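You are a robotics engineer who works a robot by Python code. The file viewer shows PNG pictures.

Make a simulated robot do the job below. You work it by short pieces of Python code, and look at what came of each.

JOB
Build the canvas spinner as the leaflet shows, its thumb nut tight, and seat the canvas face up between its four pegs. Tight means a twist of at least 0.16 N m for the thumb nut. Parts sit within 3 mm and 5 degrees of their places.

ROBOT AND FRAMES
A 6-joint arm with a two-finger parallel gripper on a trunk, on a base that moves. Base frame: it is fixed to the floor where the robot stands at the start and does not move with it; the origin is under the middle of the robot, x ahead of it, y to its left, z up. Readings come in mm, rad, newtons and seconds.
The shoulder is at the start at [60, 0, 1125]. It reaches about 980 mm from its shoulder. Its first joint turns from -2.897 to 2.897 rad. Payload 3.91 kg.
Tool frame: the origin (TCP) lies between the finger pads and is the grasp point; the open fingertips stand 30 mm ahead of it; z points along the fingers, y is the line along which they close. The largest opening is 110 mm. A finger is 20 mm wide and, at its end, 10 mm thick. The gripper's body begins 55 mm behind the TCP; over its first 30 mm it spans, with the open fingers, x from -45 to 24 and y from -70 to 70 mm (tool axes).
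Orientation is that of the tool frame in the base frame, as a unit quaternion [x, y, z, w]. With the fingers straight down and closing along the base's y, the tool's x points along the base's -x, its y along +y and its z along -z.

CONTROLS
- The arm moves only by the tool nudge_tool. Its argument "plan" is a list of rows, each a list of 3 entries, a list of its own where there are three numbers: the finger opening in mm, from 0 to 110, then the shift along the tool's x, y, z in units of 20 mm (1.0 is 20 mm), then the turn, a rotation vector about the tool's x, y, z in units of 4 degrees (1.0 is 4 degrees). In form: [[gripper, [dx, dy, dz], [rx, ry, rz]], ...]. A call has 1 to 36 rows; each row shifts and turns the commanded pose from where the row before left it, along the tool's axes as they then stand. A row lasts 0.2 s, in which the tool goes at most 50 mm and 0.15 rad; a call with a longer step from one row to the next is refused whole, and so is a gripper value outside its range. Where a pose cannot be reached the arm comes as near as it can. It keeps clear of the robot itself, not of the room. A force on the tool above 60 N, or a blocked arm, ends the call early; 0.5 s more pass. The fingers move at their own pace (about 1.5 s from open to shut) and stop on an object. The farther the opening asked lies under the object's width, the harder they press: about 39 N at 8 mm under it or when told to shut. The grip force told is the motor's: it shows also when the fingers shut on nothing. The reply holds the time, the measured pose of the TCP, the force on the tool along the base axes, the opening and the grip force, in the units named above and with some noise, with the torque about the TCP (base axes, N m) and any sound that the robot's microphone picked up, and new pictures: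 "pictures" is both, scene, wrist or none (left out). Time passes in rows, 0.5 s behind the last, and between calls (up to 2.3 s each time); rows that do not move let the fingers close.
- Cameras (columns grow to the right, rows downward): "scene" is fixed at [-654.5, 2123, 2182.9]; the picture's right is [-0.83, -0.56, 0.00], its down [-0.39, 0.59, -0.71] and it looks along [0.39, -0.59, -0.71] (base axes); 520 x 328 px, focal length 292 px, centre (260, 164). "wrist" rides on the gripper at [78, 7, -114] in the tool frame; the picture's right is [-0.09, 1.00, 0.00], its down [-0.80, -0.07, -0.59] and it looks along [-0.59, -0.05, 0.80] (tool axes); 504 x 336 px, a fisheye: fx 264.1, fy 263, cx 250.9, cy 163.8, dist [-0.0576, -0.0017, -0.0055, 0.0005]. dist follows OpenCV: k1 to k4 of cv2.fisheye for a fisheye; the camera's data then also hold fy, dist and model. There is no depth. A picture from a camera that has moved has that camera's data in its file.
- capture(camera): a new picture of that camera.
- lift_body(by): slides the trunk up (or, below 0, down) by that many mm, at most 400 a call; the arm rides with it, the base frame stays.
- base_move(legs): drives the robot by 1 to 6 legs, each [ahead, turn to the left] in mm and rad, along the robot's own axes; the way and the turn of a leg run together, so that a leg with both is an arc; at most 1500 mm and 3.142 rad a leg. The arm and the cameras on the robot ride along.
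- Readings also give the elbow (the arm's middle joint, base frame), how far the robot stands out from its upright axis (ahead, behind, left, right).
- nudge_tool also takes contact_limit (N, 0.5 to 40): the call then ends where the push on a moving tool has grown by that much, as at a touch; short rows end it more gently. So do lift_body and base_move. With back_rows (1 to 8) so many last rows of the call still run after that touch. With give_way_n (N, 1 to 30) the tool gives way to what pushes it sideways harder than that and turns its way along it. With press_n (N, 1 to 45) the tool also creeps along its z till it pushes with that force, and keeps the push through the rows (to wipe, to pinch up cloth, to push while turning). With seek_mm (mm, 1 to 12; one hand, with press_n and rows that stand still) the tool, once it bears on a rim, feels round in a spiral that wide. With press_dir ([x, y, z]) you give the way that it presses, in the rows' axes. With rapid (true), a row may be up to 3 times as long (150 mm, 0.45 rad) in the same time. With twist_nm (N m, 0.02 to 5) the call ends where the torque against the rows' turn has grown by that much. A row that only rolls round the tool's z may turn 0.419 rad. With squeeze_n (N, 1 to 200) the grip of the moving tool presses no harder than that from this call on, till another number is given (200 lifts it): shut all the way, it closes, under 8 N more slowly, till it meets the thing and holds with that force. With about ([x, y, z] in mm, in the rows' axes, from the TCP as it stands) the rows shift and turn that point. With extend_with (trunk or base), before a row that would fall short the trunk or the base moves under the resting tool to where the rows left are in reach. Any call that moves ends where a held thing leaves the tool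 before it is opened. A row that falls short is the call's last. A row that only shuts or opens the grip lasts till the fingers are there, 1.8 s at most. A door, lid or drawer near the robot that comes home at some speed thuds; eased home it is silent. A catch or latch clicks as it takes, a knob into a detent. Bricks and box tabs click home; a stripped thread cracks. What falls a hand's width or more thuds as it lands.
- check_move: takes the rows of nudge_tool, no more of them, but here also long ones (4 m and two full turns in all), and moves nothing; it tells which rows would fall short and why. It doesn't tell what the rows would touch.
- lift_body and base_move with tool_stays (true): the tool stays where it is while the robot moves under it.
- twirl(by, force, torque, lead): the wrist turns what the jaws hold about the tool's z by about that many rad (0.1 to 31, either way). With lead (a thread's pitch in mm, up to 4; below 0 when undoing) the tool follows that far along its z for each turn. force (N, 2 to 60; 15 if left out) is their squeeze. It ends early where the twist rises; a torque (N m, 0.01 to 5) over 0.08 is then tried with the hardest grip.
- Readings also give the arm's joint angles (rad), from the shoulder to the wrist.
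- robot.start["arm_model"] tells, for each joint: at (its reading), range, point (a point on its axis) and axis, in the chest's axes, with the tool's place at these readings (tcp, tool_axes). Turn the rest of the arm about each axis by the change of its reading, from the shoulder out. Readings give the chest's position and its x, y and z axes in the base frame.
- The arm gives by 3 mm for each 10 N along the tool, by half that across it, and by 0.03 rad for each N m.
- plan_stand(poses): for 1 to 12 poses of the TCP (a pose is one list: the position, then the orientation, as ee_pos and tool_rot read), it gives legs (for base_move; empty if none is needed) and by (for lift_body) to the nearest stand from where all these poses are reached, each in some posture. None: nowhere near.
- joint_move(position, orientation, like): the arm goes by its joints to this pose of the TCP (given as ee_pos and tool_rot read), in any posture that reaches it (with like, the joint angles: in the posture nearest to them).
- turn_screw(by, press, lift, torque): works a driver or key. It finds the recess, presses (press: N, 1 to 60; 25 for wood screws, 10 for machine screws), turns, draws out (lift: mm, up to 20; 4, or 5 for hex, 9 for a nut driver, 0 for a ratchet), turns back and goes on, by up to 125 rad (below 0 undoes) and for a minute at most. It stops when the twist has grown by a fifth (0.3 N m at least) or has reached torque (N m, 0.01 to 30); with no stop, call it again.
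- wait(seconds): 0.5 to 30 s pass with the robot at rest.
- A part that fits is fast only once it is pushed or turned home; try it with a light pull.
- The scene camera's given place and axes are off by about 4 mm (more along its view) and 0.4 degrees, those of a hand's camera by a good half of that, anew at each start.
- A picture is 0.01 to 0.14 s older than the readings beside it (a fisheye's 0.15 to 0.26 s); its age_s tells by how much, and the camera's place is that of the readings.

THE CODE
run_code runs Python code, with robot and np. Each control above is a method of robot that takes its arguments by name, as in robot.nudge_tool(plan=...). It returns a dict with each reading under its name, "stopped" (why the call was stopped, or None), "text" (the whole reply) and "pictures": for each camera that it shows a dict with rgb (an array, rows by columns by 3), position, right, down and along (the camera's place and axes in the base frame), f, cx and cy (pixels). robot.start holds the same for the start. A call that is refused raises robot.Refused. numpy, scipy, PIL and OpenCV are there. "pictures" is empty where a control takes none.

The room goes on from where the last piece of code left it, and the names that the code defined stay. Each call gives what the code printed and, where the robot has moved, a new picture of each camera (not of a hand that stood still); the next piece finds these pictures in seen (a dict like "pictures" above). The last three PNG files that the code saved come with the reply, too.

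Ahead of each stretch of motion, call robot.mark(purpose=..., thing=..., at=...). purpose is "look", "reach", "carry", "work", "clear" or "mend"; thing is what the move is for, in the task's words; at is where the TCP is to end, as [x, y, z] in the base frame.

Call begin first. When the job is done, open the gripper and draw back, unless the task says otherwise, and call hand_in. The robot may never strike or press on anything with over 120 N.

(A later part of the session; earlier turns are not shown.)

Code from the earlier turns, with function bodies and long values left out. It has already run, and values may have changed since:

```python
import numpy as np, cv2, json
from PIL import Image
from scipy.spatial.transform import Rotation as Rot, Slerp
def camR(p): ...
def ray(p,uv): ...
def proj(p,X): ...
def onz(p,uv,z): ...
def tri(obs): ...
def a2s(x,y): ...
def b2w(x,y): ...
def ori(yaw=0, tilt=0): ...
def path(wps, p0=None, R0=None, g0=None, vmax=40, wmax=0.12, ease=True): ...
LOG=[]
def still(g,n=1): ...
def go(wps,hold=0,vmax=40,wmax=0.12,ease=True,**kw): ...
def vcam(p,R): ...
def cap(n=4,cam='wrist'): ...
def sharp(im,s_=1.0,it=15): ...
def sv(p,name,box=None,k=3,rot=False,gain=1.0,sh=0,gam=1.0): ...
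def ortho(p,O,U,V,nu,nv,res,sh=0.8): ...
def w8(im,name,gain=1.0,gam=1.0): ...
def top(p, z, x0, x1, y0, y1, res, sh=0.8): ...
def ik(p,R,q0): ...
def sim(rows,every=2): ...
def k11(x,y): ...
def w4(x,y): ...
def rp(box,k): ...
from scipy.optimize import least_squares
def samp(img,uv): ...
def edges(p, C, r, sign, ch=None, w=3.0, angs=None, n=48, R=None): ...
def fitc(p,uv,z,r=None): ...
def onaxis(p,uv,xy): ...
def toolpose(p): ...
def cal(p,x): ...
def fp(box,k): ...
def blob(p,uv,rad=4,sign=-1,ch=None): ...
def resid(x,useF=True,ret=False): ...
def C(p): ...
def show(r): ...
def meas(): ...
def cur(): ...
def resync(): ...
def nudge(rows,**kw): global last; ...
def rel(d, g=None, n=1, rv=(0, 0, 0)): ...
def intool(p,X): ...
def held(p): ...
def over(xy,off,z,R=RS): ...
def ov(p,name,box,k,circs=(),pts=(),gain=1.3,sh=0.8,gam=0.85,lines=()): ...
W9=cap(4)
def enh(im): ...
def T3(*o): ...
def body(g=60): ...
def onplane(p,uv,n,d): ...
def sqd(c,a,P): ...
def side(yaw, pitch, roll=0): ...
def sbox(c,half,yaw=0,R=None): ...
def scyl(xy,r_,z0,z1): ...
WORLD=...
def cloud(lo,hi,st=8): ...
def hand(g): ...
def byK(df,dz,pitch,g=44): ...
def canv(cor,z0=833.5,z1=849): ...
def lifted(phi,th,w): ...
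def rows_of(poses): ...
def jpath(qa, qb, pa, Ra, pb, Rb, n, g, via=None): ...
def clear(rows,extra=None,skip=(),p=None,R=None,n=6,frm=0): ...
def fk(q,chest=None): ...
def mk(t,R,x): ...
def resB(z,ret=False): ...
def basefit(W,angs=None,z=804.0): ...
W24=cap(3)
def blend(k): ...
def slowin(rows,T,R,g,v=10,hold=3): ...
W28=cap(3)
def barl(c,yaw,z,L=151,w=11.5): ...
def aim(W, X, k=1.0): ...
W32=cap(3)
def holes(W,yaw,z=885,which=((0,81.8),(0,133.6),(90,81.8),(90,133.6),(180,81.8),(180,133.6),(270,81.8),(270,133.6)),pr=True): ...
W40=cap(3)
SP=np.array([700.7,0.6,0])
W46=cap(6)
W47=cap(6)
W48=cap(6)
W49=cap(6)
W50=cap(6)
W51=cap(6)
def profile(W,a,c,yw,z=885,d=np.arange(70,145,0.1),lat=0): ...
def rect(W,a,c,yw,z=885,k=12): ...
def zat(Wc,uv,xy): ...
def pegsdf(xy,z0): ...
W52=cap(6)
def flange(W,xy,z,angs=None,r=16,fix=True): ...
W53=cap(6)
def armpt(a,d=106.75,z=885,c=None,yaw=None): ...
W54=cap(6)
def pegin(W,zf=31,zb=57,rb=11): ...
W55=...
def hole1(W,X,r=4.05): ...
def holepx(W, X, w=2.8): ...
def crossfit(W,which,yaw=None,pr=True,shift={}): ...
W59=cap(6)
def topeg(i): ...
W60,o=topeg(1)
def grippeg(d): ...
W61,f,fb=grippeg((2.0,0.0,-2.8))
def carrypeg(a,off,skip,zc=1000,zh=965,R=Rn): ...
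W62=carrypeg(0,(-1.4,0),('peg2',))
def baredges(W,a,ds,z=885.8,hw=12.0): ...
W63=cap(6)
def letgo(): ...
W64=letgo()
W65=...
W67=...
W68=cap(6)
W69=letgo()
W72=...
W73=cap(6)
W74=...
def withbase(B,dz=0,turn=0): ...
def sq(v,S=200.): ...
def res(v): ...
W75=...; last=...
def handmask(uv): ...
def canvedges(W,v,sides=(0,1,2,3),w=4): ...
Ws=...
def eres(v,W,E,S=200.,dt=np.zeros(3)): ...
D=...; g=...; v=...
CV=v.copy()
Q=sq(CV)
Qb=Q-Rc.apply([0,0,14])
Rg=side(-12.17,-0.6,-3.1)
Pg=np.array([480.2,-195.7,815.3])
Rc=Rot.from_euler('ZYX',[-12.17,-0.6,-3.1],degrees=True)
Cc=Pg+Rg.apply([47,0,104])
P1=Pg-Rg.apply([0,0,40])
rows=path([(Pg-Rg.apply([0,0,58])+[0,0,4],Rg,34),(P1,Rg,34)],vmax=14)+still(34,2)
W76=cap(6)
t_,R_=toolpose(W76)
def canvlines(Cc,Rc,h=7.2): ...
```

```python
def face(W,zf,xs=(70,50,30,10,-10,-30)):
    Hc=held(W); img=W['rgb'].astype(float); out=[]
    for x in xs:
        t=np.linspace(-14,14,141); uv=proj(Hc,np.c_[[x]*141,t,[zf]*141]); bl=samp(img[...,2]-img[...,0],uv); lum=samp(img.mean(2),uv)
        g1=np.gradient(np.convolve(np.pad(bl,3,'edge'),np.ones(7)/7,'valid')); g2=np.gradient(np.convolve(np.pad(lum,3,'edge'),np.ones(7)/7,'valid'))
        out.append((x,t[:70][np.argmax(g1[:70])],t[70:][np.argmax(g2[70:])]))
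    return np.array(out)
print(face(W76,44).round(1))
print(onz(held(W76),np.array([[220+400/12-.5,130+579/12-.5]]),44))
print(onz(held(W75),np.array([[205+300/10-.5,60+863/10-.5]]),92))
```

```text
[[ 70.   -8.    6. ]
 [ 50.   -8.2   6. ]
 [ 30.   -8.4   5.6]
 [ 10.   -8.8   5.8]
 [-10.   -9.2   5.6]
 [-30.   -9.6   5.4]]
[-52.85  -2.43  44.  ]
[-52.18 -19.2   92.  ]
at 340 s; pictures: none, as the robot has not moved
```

```python
Rg=side(-12.17,-0.6,-2.7); Pg2=Pg+[0,0,-0.9]
rows=path([(Pg2,Rg,34)],vmax=9,ease=False)+still(34,1)
nudge(rows,contact_limit=5)
W77=cap(6); t_,R_=toolpose(W77); print(t_,np.degrees((R_*Rg.inv()).as_rotvec()))
print(face(W77,4,xs=(76,65,55,45,35,25,15)).round(1))
sv(W77,'a.png',k=2,gain=1.2)
```

```text
{'stopped': None, 't': 342.3, 'ee_pos': [480.2, -197.3, 813.7], 'contact_force': [-0.2, 0.9, 0.1], 'wrist_torque': [0.0, 0.0, 0.02], 'width': 33.7, 'grasp_force': 0.0, 'joint angles': [-0.028, 1.333, 0.0, 1.93, 0.089, -1.705, 1.532]}
  meas [ 480.97 -196.41  814.21] meas-cmd [ 0.77 -0.71 -0.19] [-0.2  -0.17 -0.08]
[ 481.75 -195.52  814.71] [-0.14 -0.1  -0.06]
[[76.  -6.   8.8]
 [65.  -6.   8.4]
 [55.  -6.   8.4]
 [45.  -6.   8.4]
 [35.  -6.2  8.4]
 [25.  -6.   8.4]
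 [15.  -6.2  8.2]]
at 342 s; pictures: scene, wrist, a.png
```

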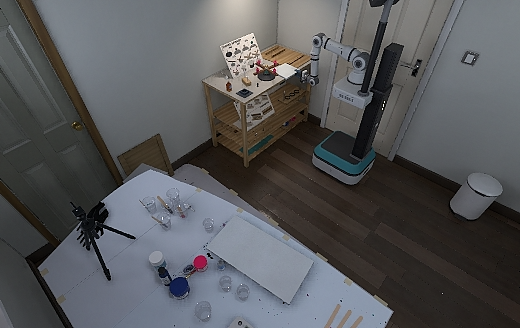

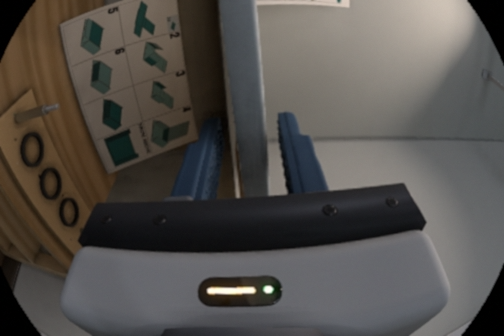

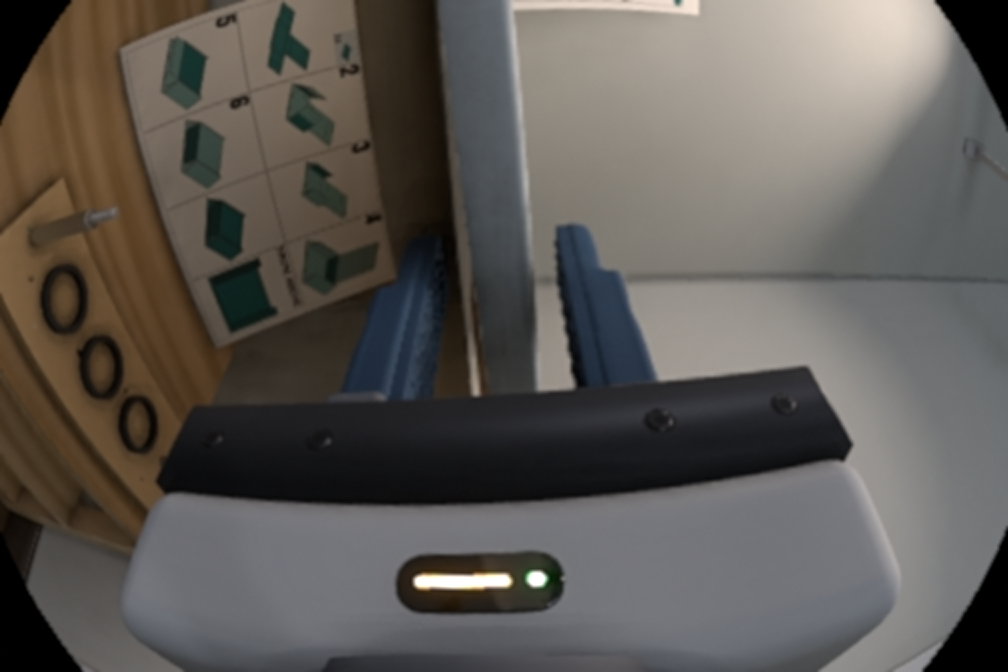

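```python
nudge(rel((0,0,0.8),34,1)+still(0,1),squeeze_n=35)
W78=cap(6); t_,R_=toolpose(W78); print(t_,np.degrees((R_*Rg.inv()).as_rotvec()))
print(face(W78,4,xs=(76,65,55,45,35,25,15)).round(1))
pm=np.mean([toolpose(W77)[0],LOG[-2]['ee_pos'],t_,last['ee_pos']],0); print(pm, Rg.inv().apply(Cc-pm))
sv(W78,'a.png',k=2,gain=1.2)
```

```text
{'stopped': None, 't': 343.6, 'ee_pos': [479.8, -196.3, 813.4], 'contact_force': [0.3, 0.2, 0.2], 'wrist_torque': [-0.04, 0.11, 0.03], 'width': 13.3, 'grasp_force': 32.5, 'joint angles': [-0.028, 1.326, 0.0, 1.936, 0.089, -1.7, 1.531]}
  meas [ 480.73 -195.55  815.01] meas-cmd [ 0.53  0.15 -0.19] [-0.23  0.14 -0.08]
[ 481.67 -194.8   816.61] [-0.24  0.06 -0.04]
[[76.  -6.4  6. ]
 [65.  -6.2  5.8]
 [55.  -6.4  5.6]
 [45.  -6.4  5.6]
 [35.  -6.2  5.6]
 [25.  -6.4  5.4]
 [15.  -5.4  5.6]]
[ 480.85 -195.98  814.61] [ 47.1    0.38 103.31]
at 344 s; pictures: scene, wrist, a.png
```

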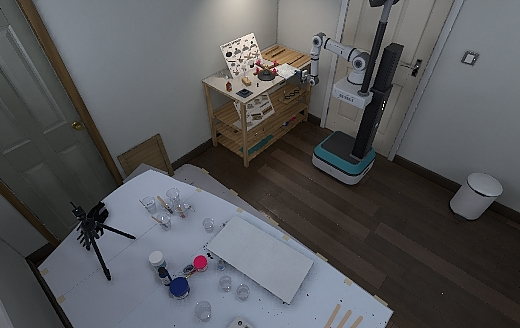

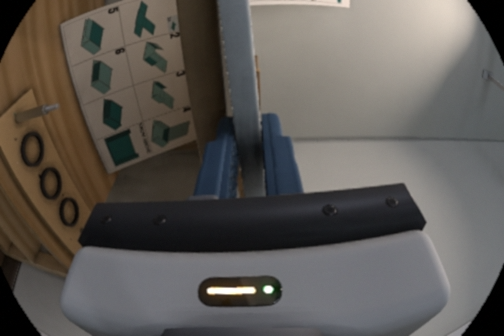

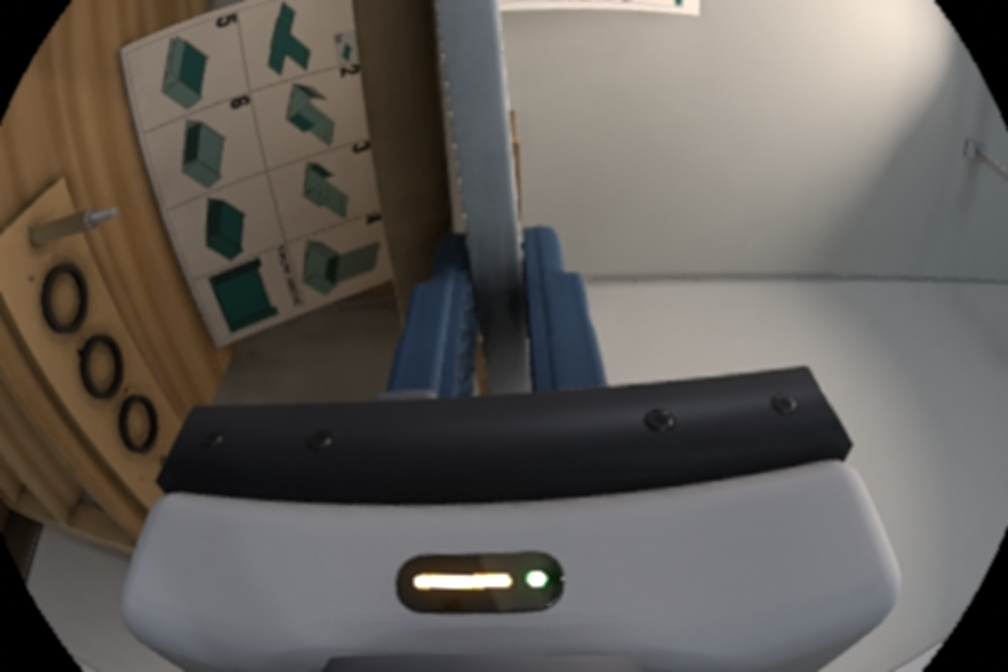

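```python
OC=np.array([47.1,0,103.3]); CAN2=cloud((-100,-7.2,-100),(100,7.2,100),5)+OC
SPc=np.array([700.8,0.4])
Rp=side(-16.0,-0.5,0.0); Pp=np.r_[SPc,0]-Rp.apply(OC); Pp[2]=921.0; print(Pp)
p0,R0=cur(); bk=-Rg.apply([0,0,1.]); bk[2]=0
R1=side(-12.17,-1.0,-1.5); R2=side(-12.5,-0.8,0); 
Ph=Pp+[0,0,40]
rows=rel((0,0,4),0,1)+path([(p0+[0,0,18]+bk*8,R1,0),(p0+[0,0,28]+bk*62,R2,0),(p0+[0,0,70]+bk*80,R2,0),(p0+[0,22,132]+bk*72,side(-13,-0.8,0),0),(np.array([500,-92,968]),side(-15,-0.6,0),0),(Ph+[-5,-4,2],Rp,0)],p0=p0+[0,0,4],R0=R0,g0=0,vmax=26)
rows=slowin(rows,Ph,Rp,0,v=4,hold=3); print(len(rows))
clear(rows,extra=CAN2,skip=('canvas',),frm=3,n=10); sim(rows,2)
print(robot.check_move(plan=rows)['text'])
```

```text
[588.52 -16.4  921.  ]
24
clear: [(('held', 'base'), (17.8, 3)), (('held', 'rack'), (19.9, 3)), (('held', 'barU'), (20.3, 4)), (('held', 'pegC'), (21.9, 20)), (('held', 'pegA'), (22.8, 23)), (('held', 'pegD'), (22.8, 23)), (('body', 'barL'), (22.9, 20)), (('held', 'board'), (23.3, 3)), (('held', 'pegB'), (23.6, 20)), (('held', 'table'), (29.5, 3))]
0 [ 480. -196.  819.] [-0.03, 1.32, 1.94, 0.09, -1.7, 1.53]
2 [ 463. -192.  836.] [-0.03, 1.28, 2.02, 0.1, -1.74, 1.57]
4 [ 416. -182.  846.] [-0.05, 1.27, 2.16, 0.12, -1.87, 1.6]
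6 [ 402. -177.  897.] [-0.06, 1.13, 2.29, 0.13, -1.87, 1.61]
8 [ 409. -160.  945.] [-0.12, 0.99, 2.35, 0.2, -1.78, 1.61]
10 [ 437. -135.  960.] [-0.2, 0.94, 2.3, 0.29, -1.68, 1.6]
12 [ 485. -103.  967.] [-0.29, 0.93, 2.17, 0.39, -1.54, 1.55]
14 [525. -72. 968.] [-0.35, 0.95, 2.03, 0.47, -1.44, 1.5]
16 [563. -39. 966.] [-0.4, 0.99, 1.88, 0.54, -1.35, 1.44]
18 [584. -20. 963.] [-0.43, 1.02, 1.8, 0.58, -1.31, 1.4]
20 [589. -16. 961.] [-0.43, 1.04, 1.77, 0.58, -1.3, 1.39]
22 [589. -16. 961.] [-0.43, 1.04, 1.77, 0.58, -1.3, 1.39]
23 [589. -16. 961.] [-0.43, 1.04, 1.77, 0.58, -1.3, 1.39]
every row is in reach
at 344 s; pictures: scene, wrist
```

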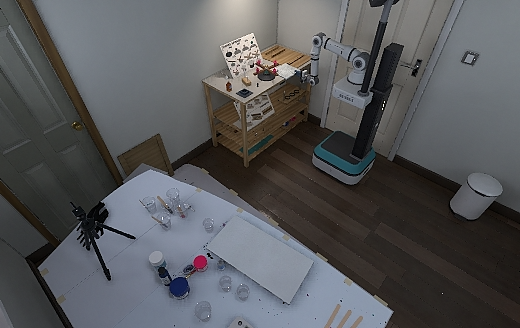

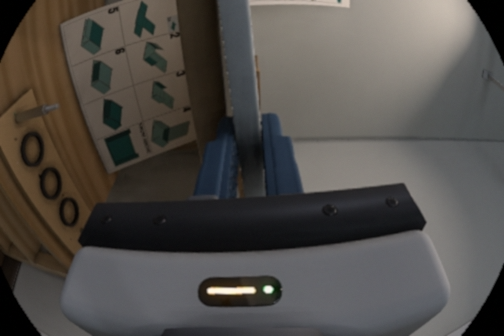

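```python
robot.mark(purpose='carry',thing='canvas',at=[float(x) for x in Pp])
del WORLD['canvas']
nudge(rows)
W79=cap(6); t_,R_=toolpose(W79); print(t_,np.degrees((R_*Rp.inv()).as_rotvec()))
print(face(W79,3.3,xs=(76,65,55,45,35,25,15)).round(1))
def pegcirc(c=SPc,yaw=-16.0,z0=885.5):
    return [(armpt(a,z=z0+dz,c=c,yaw=yaw),r_) for a in (180,270,0) for dz,r_ in ((28.5,16),(45,3))]
ov(C(W79),'a.png',(100,0,320,210),5,circs=pegcirc(),gain=1.3)
sv(W79,'b.png',k=2,gain=1.2)
```

```text
{'stopped': None, 't': 349.1, 'ee_pos': [589.5, -16.2, 960.2], 'contact_force': [-0.2, -0.1, -1.9], 'wrist_torque': [-0.06, 0.24, 0.0], 'width': 13.2, 'grasp_force': 32.1, 'joint angles': [-0.435, 1.035, 0.0, 1.775, 0.588, -1.297, 1.388]}
  > mean force: [-0.1, 0.01, -1.8]
  meas [590.66 -16.14 961.03] meas-cmd [2.13 0.26 0.03] [-0.11  0.25 -0.1 ]
[591.81 -16.09 961.86] [-0.1   0.21 -0.1 ]
[[ 76.   -6.4  12. ]
 [ 65.   -6.4   9.6]
 [ 55.   -6.6  10.2]
 [ 45.   -6.6   9.6]
 [ 35.   -6.4   5.6]
 [ 25.   -6.2   5.6]
 [ 15.  -13.4   5.4]]
at 349 s; pictures: scene, wrist, a.png, b.png
```

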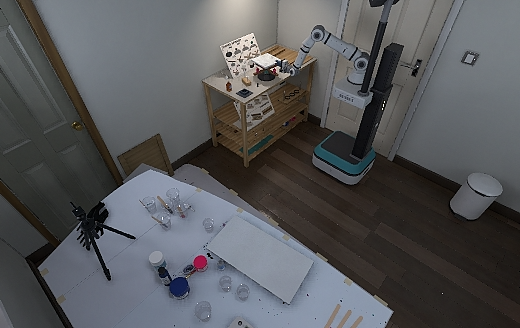

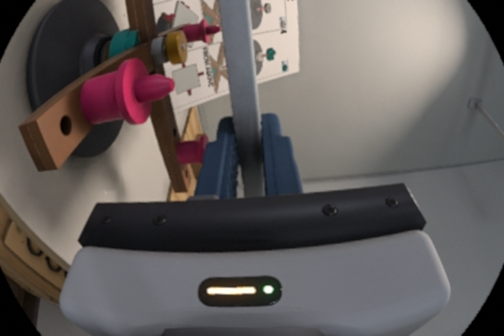

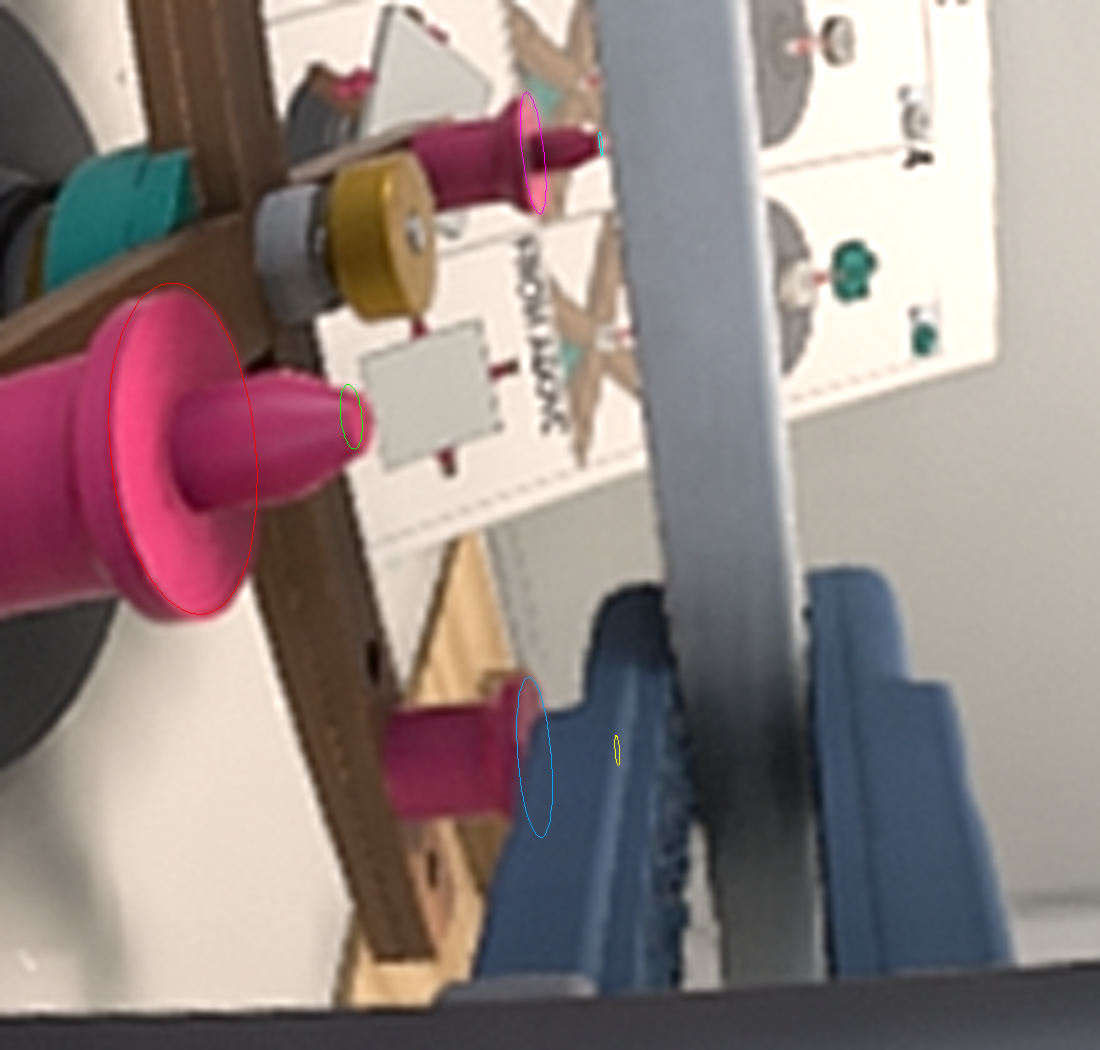

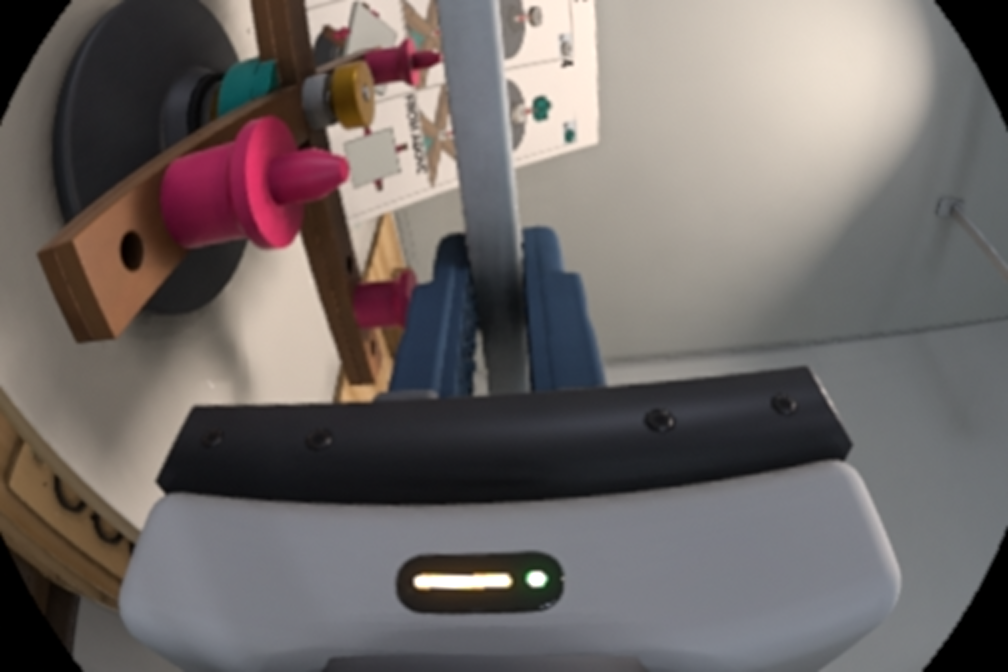

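```python
W79b=cap(24)
Wc=C(W79)
Wc['rgb']=W79b['rgb']
sv(W79b,'a.png',box=(140,20,200,75),k=18,gain=1.6,sh=1.0)
c_=SPc+np.array([0.0,0.0])
ov(Wc,'b.png',(140,20,200,75),18,circs=[((c_[0],c_[1],907),15),((c_[0],c_[1],895),15),((c_[0],c_[1],894.5),12),((c_[0],c_[1],885.5),12),((c_[0],c_[1],909),3)],gain=1.6)
sv(W79b,'c.png',box=(60,0,200,90),k=8,gain=2.2,sh=1.0,gam=0.8)
```

```text
at 349 s; pictures: a.png, b.png, c.png
```

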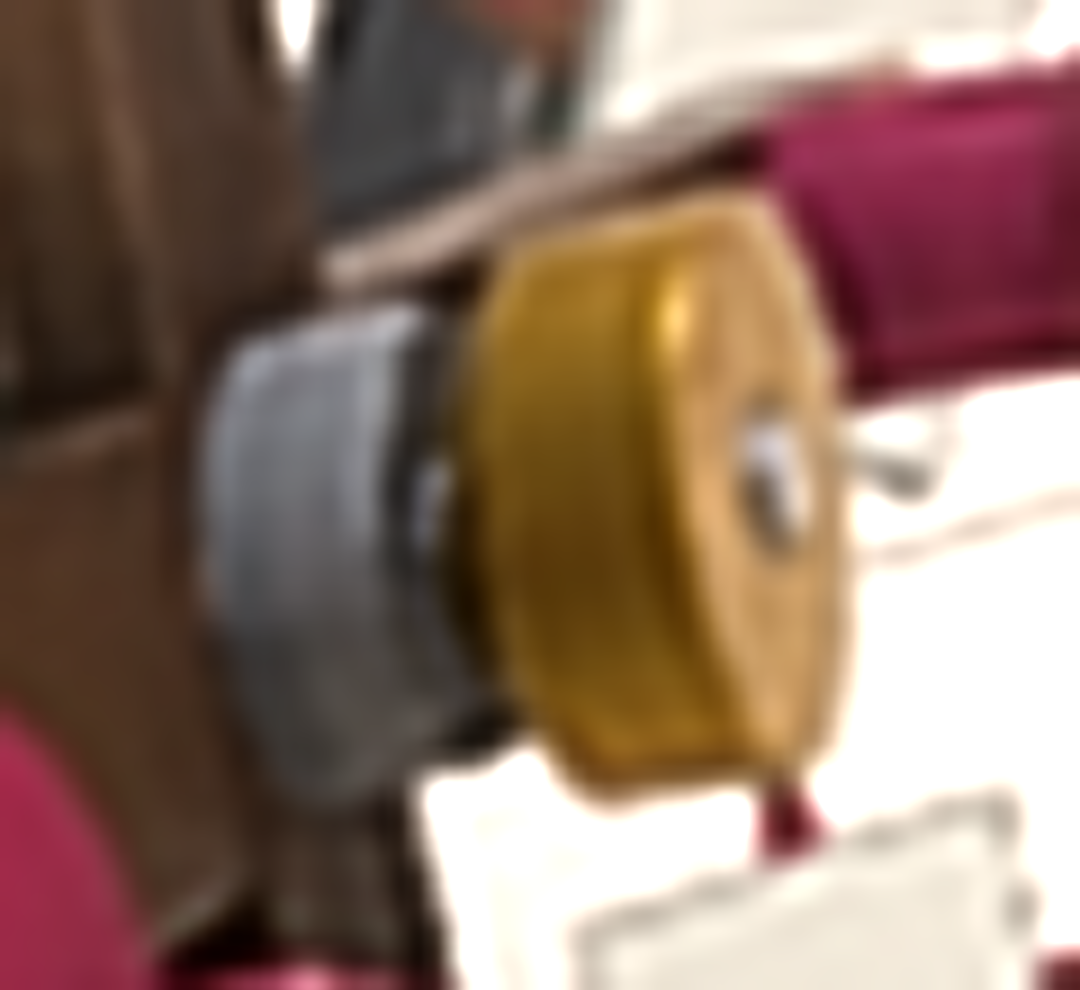

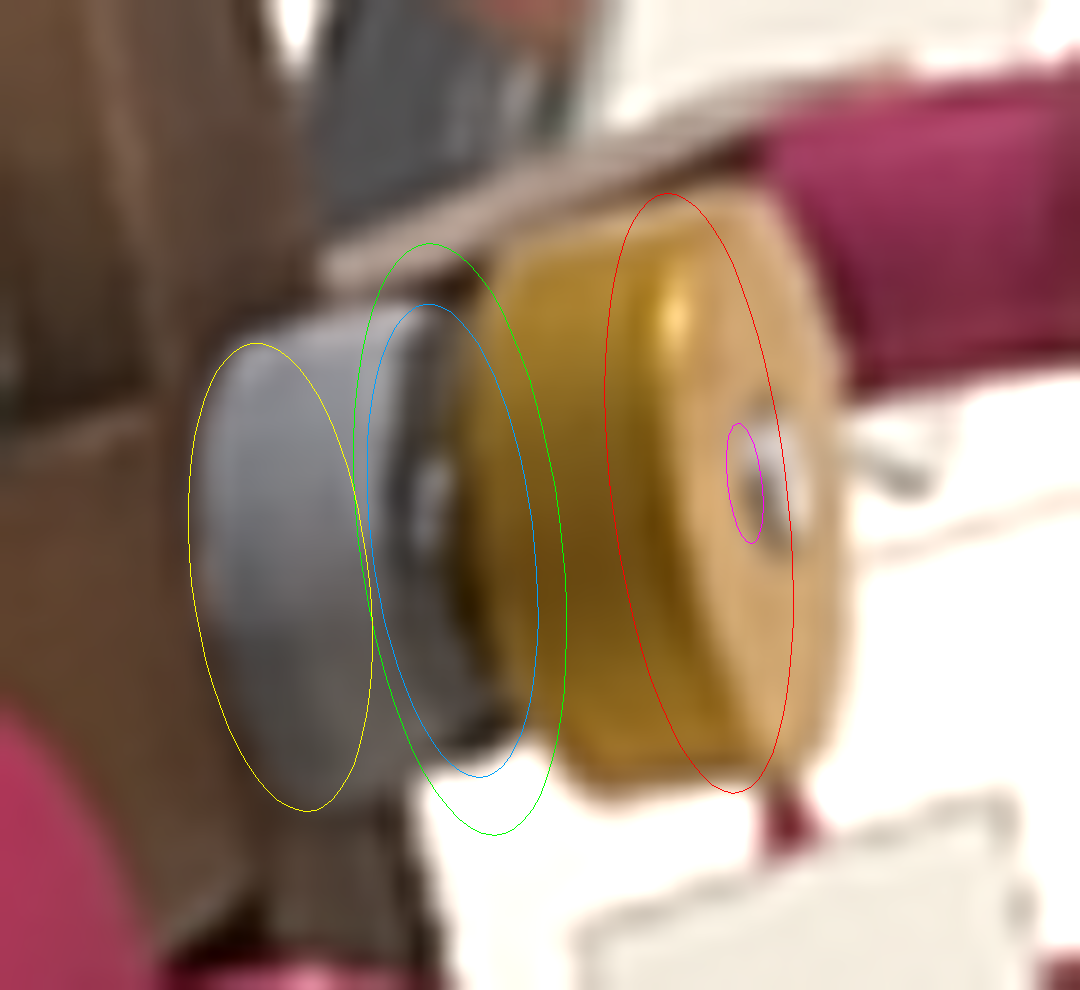

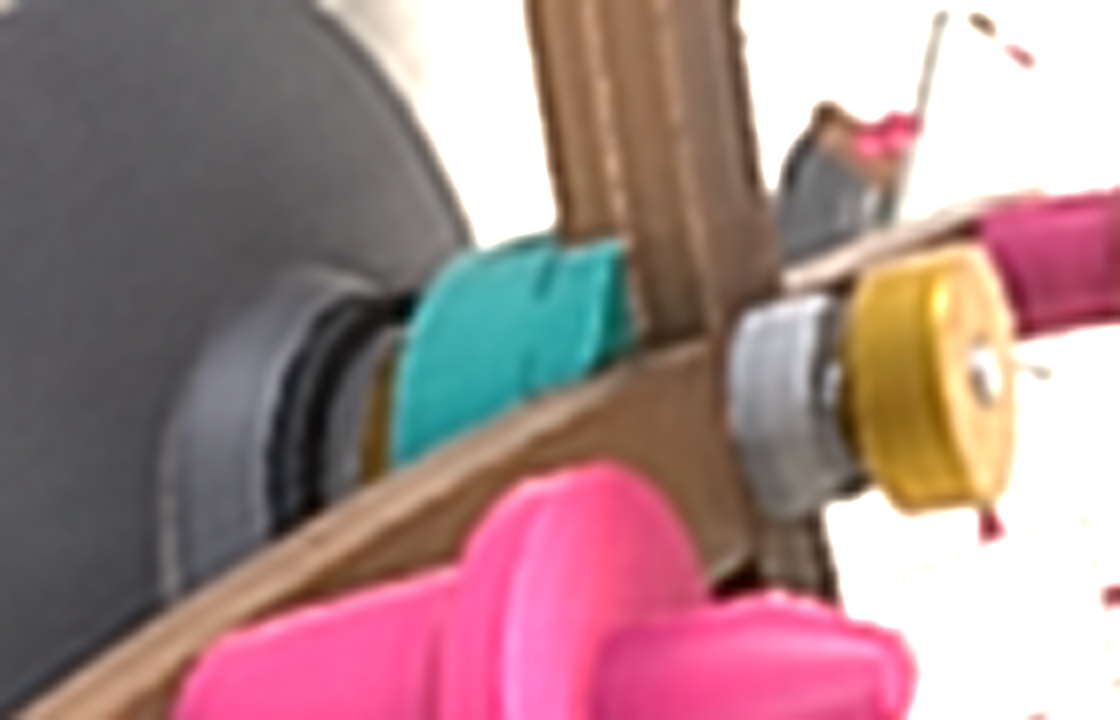

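```python
allW={k:v_ for k,v_ in list(globals().items()) if k[0]=='W' and k[1:].isdigit() and isinstance(v_,dict) and 'rgb' in v_}
for k in sorted(allW,key=lambda s:int(s[1:])):
    W=allW[k]; Wc=C(W); X=np.array([SP[0],SP[1],900.]); d=X-Wc['position']
    if d@Wc['along']<10: continue
    uv=proj(Wc,X)
    if 5<uv[0]<499 and 5<uv[1]<200 and int(k[1:])<47: print(k,uv.round(0),round(np.linalg.norm(d)),round(np.degrees(np.arcsin(-d[2]/np.linalg.norm(d)))))
```

```text
W0 [361. 170.] 561 46
W1 [363.  43.] 369 60
W7 [356. 104.] 210 58
W8 [248. 117.] 171 64
W9 [247. 193.] 110 47
W22 [331. 104.] 201 62
W23 [251. 115.] 186 64
W24 [245. 190.] 118 48
W27 [248. 108.] 179 66
W28 [248. 166.] 127 53
W31 [242.  53.] 174 78
W32 [243.  71.] 127 74
W35 [243.  27.] 166 84
W36 [236.  33.] 121 82
W39 [249. 112.] 180 65
W40 [249. 136.] 157 60
W46 [250. 109.] 182 65
at 349 s; pictures: none, as the robot has not moved
```

```python
def crop(W,z0=900,half=26,k=10,circs=(),gain=1.4):
    Wc=C(W); uv=proj(Wc,np.array([SP[0],SP[1],z0])); b=(int(uv[0]-half),int(max(0,uv[1]-half*1.3)),int(uv[0]+half),int(max(0,uv[1]-half*1.3))+int(half*2.6))
    ov(Wc,'t.png',b,k,circs=circs,gain=gain); return np.array(Image.open('t.png'))
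cs=[((SP[0],SP[1],909),3),((SP[0],SP[1],894),5)]
Image.fromarray(np.hstack([crop(W,circs=()) for W in (W9,W24,W28)])).save('a.png')
Image.fromarray(np.hstack([crop(W,circs=cs) for W in (W9,W24,W28)])).save('b.png')
Image.fromarray(np.hstack([crop(W,circs=()) for W in (W32,W40,W46)])).save('c.png')
```

```text
at 349 s; pictures: b.png, t.png, c.png
```

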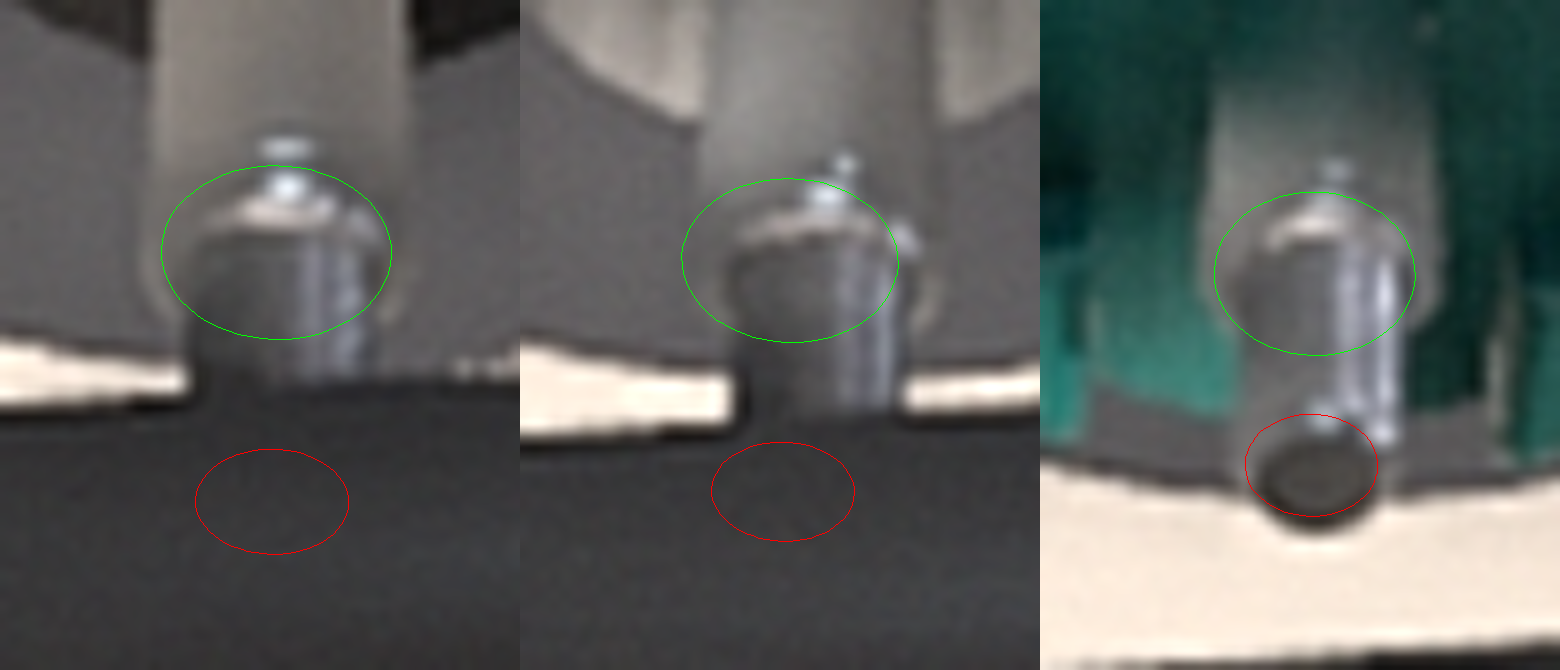

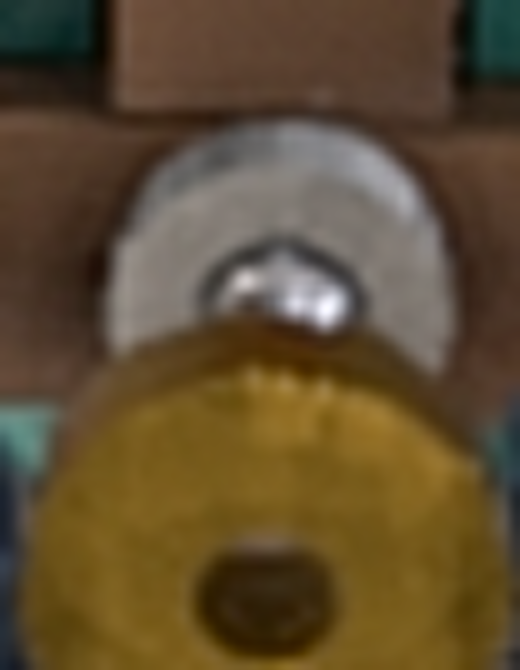

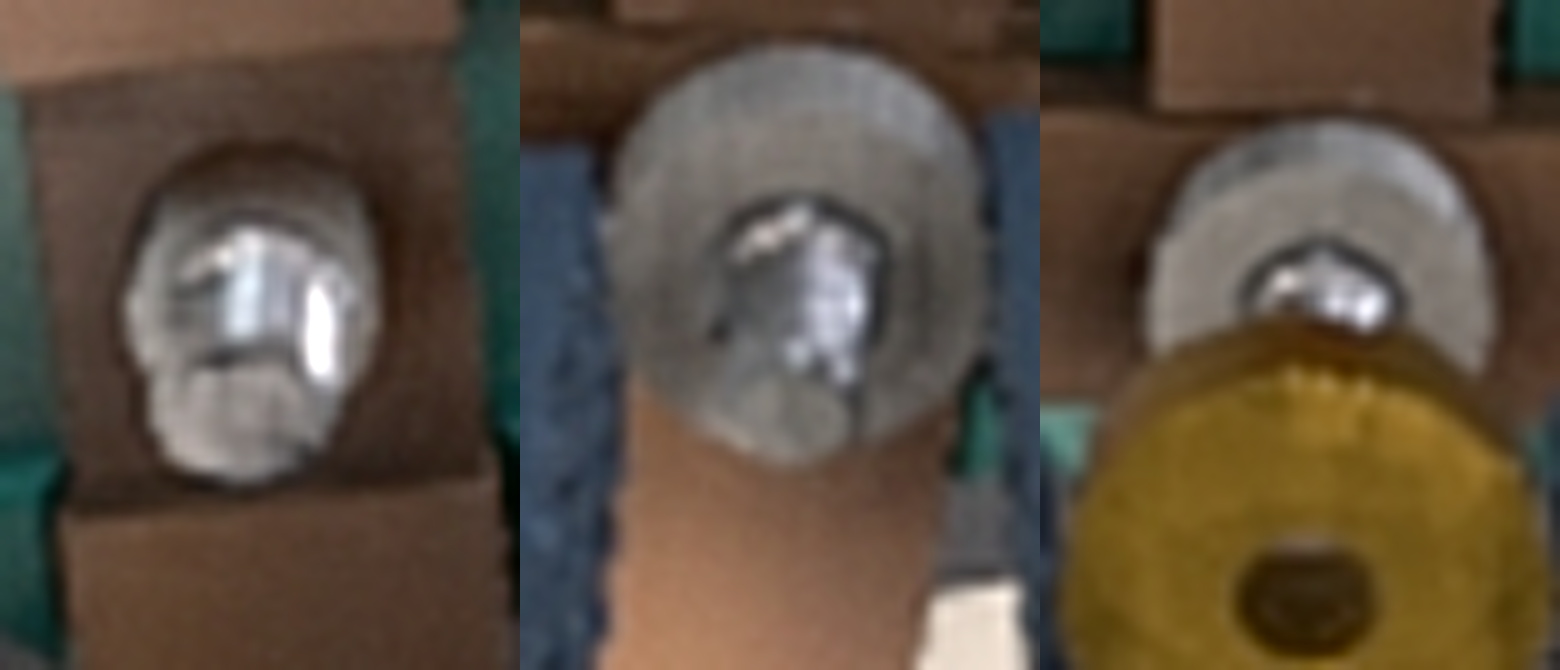

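```python
def silh(W,xy,z,r_,w=2.5,ch=(1,-1.5,0.5),sides=(1,-1),sgn=-1):
    # silhouette points of an upright cylinder at height z
    Wc=C(W); o=Wc['position']; d=np.array(xy[:2])-o[:2]; L=np.linalg.norm(d); d/=L; n=np.array([-d[1],d[0],0]); img=Wc['rgb'].astype(float)@np.array(ch,float); out=[]
    for s in sides:
        t=np.linspace(r_-w,r_+w,51); uv=proj(Wc,np.r_[xy[:2],z]+np.outer(s*t,n)); y=samp(img,uv)
        g=sgn*np.gradient(np.convolve(np.pad(y,2,'edge'),np.ones(5)/5,'valid')); ww=np.clip(g-0.5*g.max(),0,None); out.append(s*(t*ww).sum()/ww.sum())
    return out
def pegbear(W,dz=0):
    res={}
    for nm,a,zs in (('front',180,((896,11.4),(900,11.4),(904,11.4),(919,5.5),(921,5.5),(923,5.5))),('right',270,((892,11.4),(896,11.4),(900,11.4),(904,11.4))),('far',0,((903,11.4),(905,11.4),(920,5.5),(922,5.5)))):
        xy=armpt(a,c=SPc,yaw=-16.0); e=np.array([silh(W,xy,z+dz,r_) for z,r_ in zs]); print(nm,e.mean(1).round(2),((e[:,0]-e[:,1])/2).round(2)); res[nm]=(xy,np.median(e.mean(1)))
    e=np.array([silh(W,SPc,z+dz,15,ch=(1,0.3,-1.3)) for z in (903,905,907)]); print('nut',e.mean(1).round(2),((e[:,0]-e[:,1])/2).round(2)); res['nut']=(np.r_[SPc,0],np.median(e.mean(1)))
    return res
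W79['rgb']=W79b['rgb']
B=pegbear(W79)
def solve(W,B,sy=0.25):
    o=C(W)['position'][:2]; A=[];b=[];wt=[]
    for k,(xy,e) in B.items():
        d=xy[:2]-o; L=np.linalg.norm(d); d=d/L; n=np.array([-d[1],d[0]]); r_=xy[:2]-SPc
        A.append([n[0],n[1],np.radians(1)*(n@np.array([-r_[1],r_[0]]))]); b.append(e); wt.append(264/L/0.3)
    A.append([0,0,1]);b.append(0);wt.append(1/sy); A=np.array(A)*np.array(wt)[:,None]; b=np.array(b)*wt
    x=np.linalg.lstsq(A,b,rcond=None)[0]; print('shift',x.round(2),'sd',np.sqrt(np.diag(np.linalg.inv(A.T@A))).round(2),'res',(A@x-b).round(1)); return SPc+x[:2]
cc=solve(W79,B); print(intool(W79,np.r_[cc,toolpose(W79)[0][2]]),OC)
```

```text
front [-0.68 -0.69 -0.49 -0.51 -0.57 -0.59] [11.96 11.91 12.51  5.82  6.07  6.02]
right [0.58 0.34 0.32 0.7 ] [11.1  10.98 11.14 11.7 ]
far [-0.05  0.02  0.19  0.2 ] [10.93 11.12  5.82  5.54]
nut [0.03 0.1  0.06] [13.91 13.97 14.08]
shift [ 0.53 -0.41  0.26] sd [0.69 0.45 0.08] res [ 0.4 -0.3  0.5 -0.9  1. ]
[ 45.81  -0.46 100.76] [ 47.1   0.  103.3]
at 349 s; pictures: none, as the robot has not moved
```

```python
d=Rp.apply([-0.9,0,-1.7]); d[2]=-17
rows=rel(d*0.35,0,1)+rel(d*0.4,0,1)+rel(d*0.25,0,1)+still(0,3)
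nudge(rows,contact_limit=2.5)
W80=cap(10); t_,R_=toolpose(W80); print(t_,np.degrees((R_*Rp.inv()).as_rotvec()))
ov(C(W80),'a.png',(110,0,330,210),5,circs=pegcirc(),gain=1.3)
B=pegbear(W80)
```

```text
{'stopped': None, 't': 350.6, 'ee_pos': [587.5, -18.0, 942.5], 'contact_force': [0.4, 0.0, -2.5], 'wrist_torque': [-0.01, 0.2, 0.04], 'width': 13.2, 'grasp_force': 31.4, 'joint angles': [-0.436, 1.072, 0.0, 1.761, 0.585, -1.318, 1.401]}
  > mean force: [-0.28, -0.25, -1.79]
  meas [587.96 -17.08 943.17] meas-cmd [ 1.32 -0.28 -0.83] [-0.05  0.25 -0.1 ]
[588.42 -16.17 943.84] [ 0.03  0.21 -0.1 ]
front [-0.48 -0.41 -0.37 -0.78 -0.6  -0.39] [11.77 11.64 11.73  5.76  5.53  5.85]
right [ 0.56 -0.51  0.25 -0.2 ] [11.44 12.64 11.67 12.19]
far [-0.1  -0.12 -1.25  0.89] [11.07 11.43  6.48  4.14]
nut [0.18 0.14 0.07] [13.92 13.85 13.84]
at 351 s; pictures: scene, wrist, a.png
```

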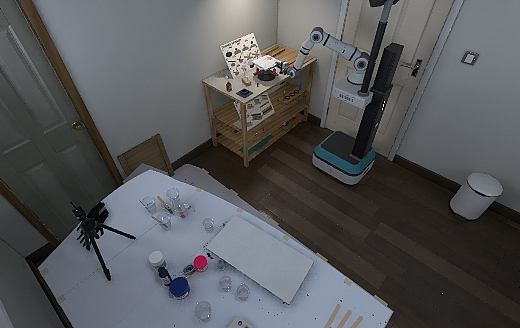

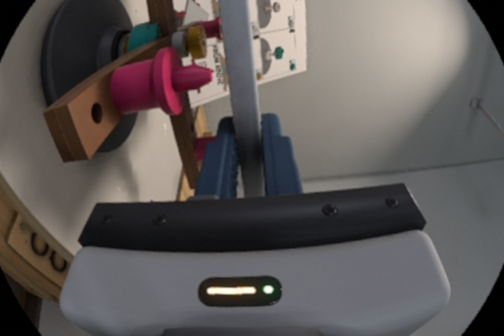

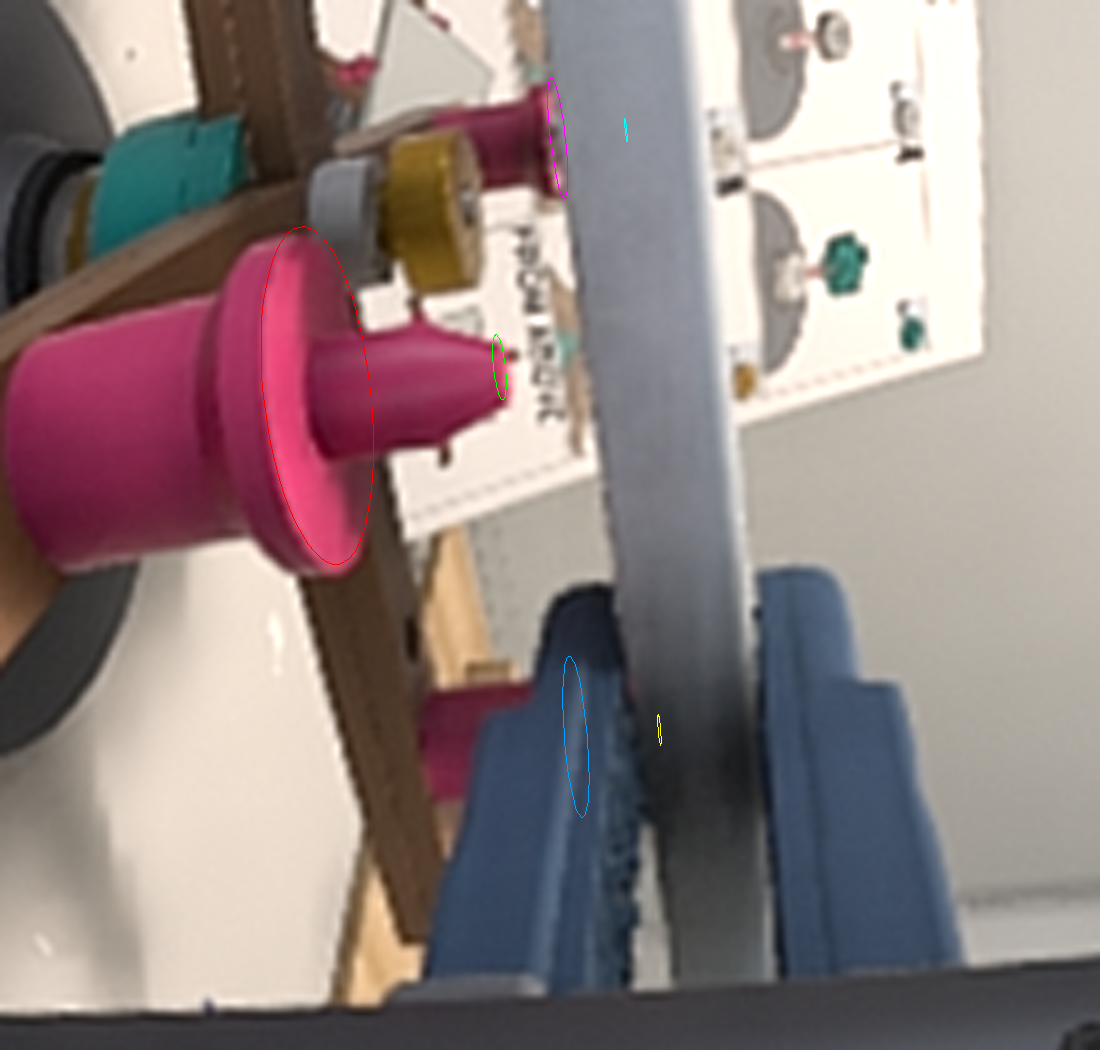

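```python
d=Rp.apply([0,0,0.7]); d[2]=-2
rows=rel(d,0,1)+rel((0,0,-20.5),0,10)+still(0,2)
nudge(rows,contact_limit=2.5)
print(last['text'])
W81=cap(10); t_,R_=toolpose(W81); print(t_,np.degrees((R_*Rp.inv()).as_rotvec()))
ov(C(W81),'a.png',(110,0,330,210),5,circs=pegcirc(),gain=1.3)
print(face(W81,3.3,xs=(76,70,25,15)).round(1))
```

```text
{'stopped': None, 't': 353.4, 'ee_pos': [586.1, -16.9, 922.0], 'contact_force': [-0.4, -0.1, -1.8], 'wrist_torque': [-0.05, 0.18, 0.0], 'width': 13.2, 'grasp_force': 31.7, 'joint angles': [-0.436, 1.119, 0.0, 1.735, 0.583, -1.335, 1.412]}
  > mean force: [0.2, 0.45, -1.69]
  meas [587.47 -16.07 923.12] meas-cmd [0.16 0.92 1.62] [-0.07  0.24 -0.12]
t: 353.4
ee_pos: [586.1, -16.9, 922.0]
tool_rot: [0.563, 0.425, 0.425, 0.567]
contact_force: [-0.4, -0.1, -1.8]
mean force: [0.2, 0.45, -1.69]
wrist_torque: [-0.05, 0.18, 0.0]
width: 13.2
grasp_force: 31.7
joint angles: [-0.436, 1.119, 0.0, 1.735, 0.583, -1.335, 1.412]
elbow: [250.2, 1.5, 1265.3]
joints allow a turn about the tool's z of: [1.571, -4.363]
trunk travel left (down, up): [-550.0, 60.0]
robot x, y, heading: [-168.3, -95.1, -0.15]
stands out: [764.0, 260.0, 311.0, 263.0]
chest position: [-167.0, -94.7, 1124.9]
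chest axes: [[0.9883, -0.1524, -0.0004], [0.1524, 0.9883, -0.0001], [0.0004, 0.0, 1.0]]
[588.84 -15.24 924.25] [-0.02  0.19 -0.14]
[[ 76.   -6.2   6. ]
 [ 70.   -6.6   6. ]
 [ 25.   -6.4   5.6]
 [ 15.  -14.    5.4]]
at 353 s; pictures: scene, wrist, a.png
```

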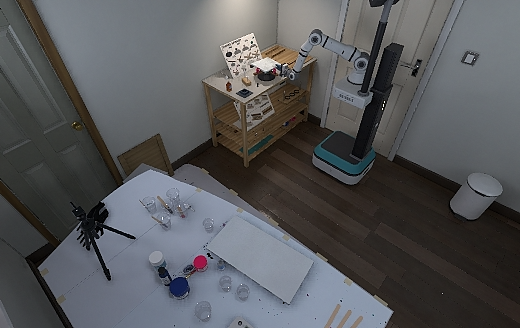

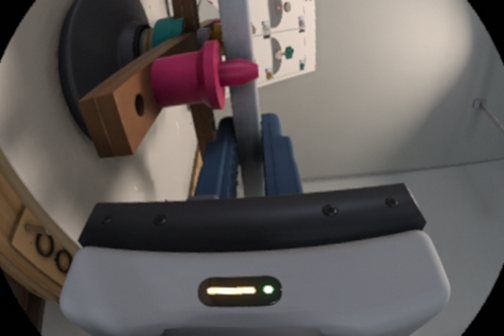

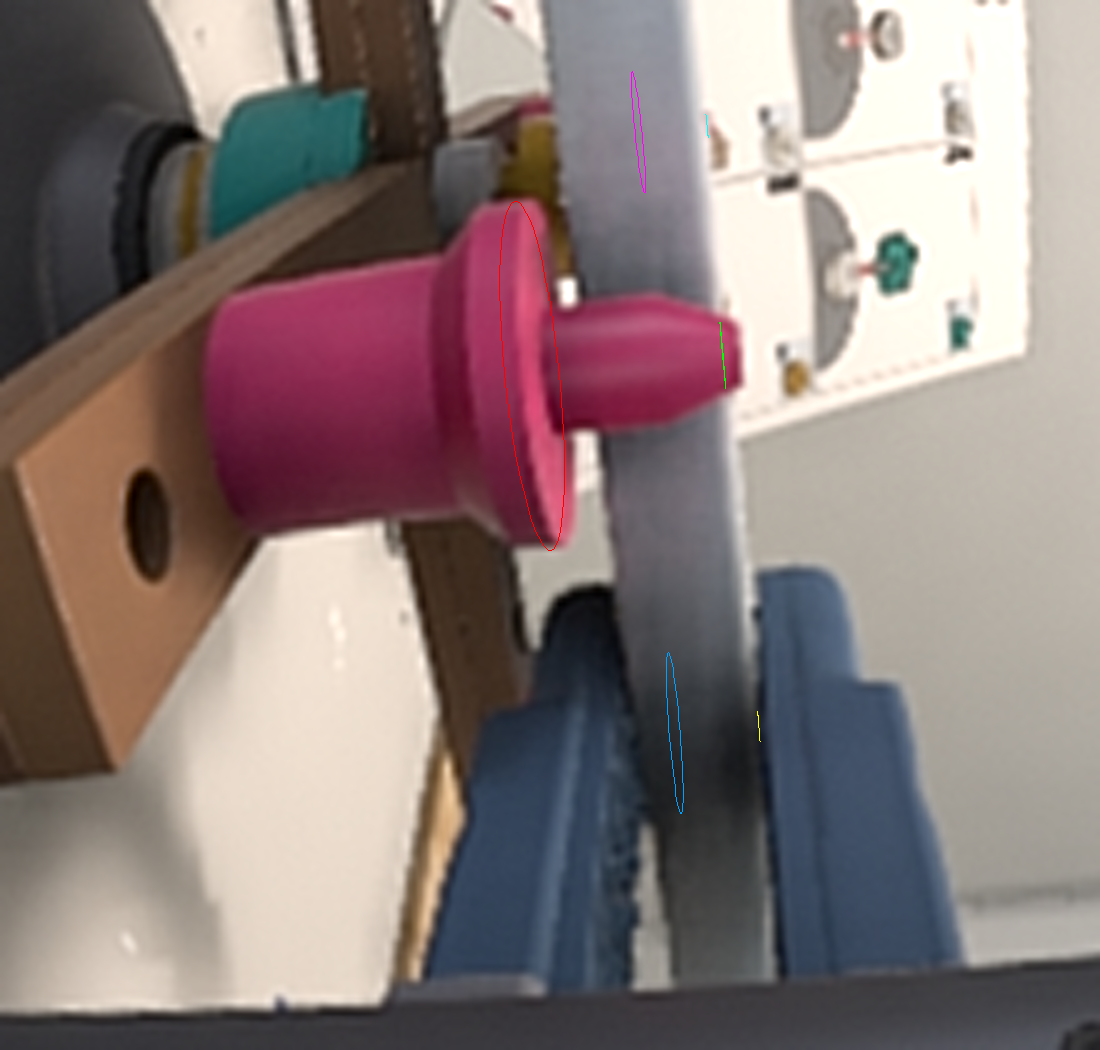

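```python
rows=rel((0,0,-3.0),0,3)+still(0,3)
nudge(rows,contact_limit=2.5)
W82=cap(10); t_,R_=toolpose(W82); print(t_,np.degrees((R_*Rp.inv()).as_rotvec()))
ov(C(W82),'a.png',(110,0,330,210),5,circs=pegcirc(),gain=1.3)
```

```text
{'stopped': None, 't': 354.8, 'ee_pos': [586.0, -16.7, 919.5], 'contact_force': [-0.1, -0.1, -0.6], 'wrist_torque': [-0.01, 0.09, -0.04], 'width': 13.2, 'grasp_force': 32.4, 'joint angles': [-0.436, 1.127, 0.0, 1.726, 0.583, -1.339, 1.414]}
  > mean force: [-0.05, -0.32, -0.15]
  meas [587.98 -15.9  920.15] meas-cmd [0.67 1.09 1.65] [-0.08  0.03 -0.26]
[589.96 -15.1  920.8 ] [-0.11  0.01 -0.3 ]
at 355 s; pictures: scene, wrist, a.png
```

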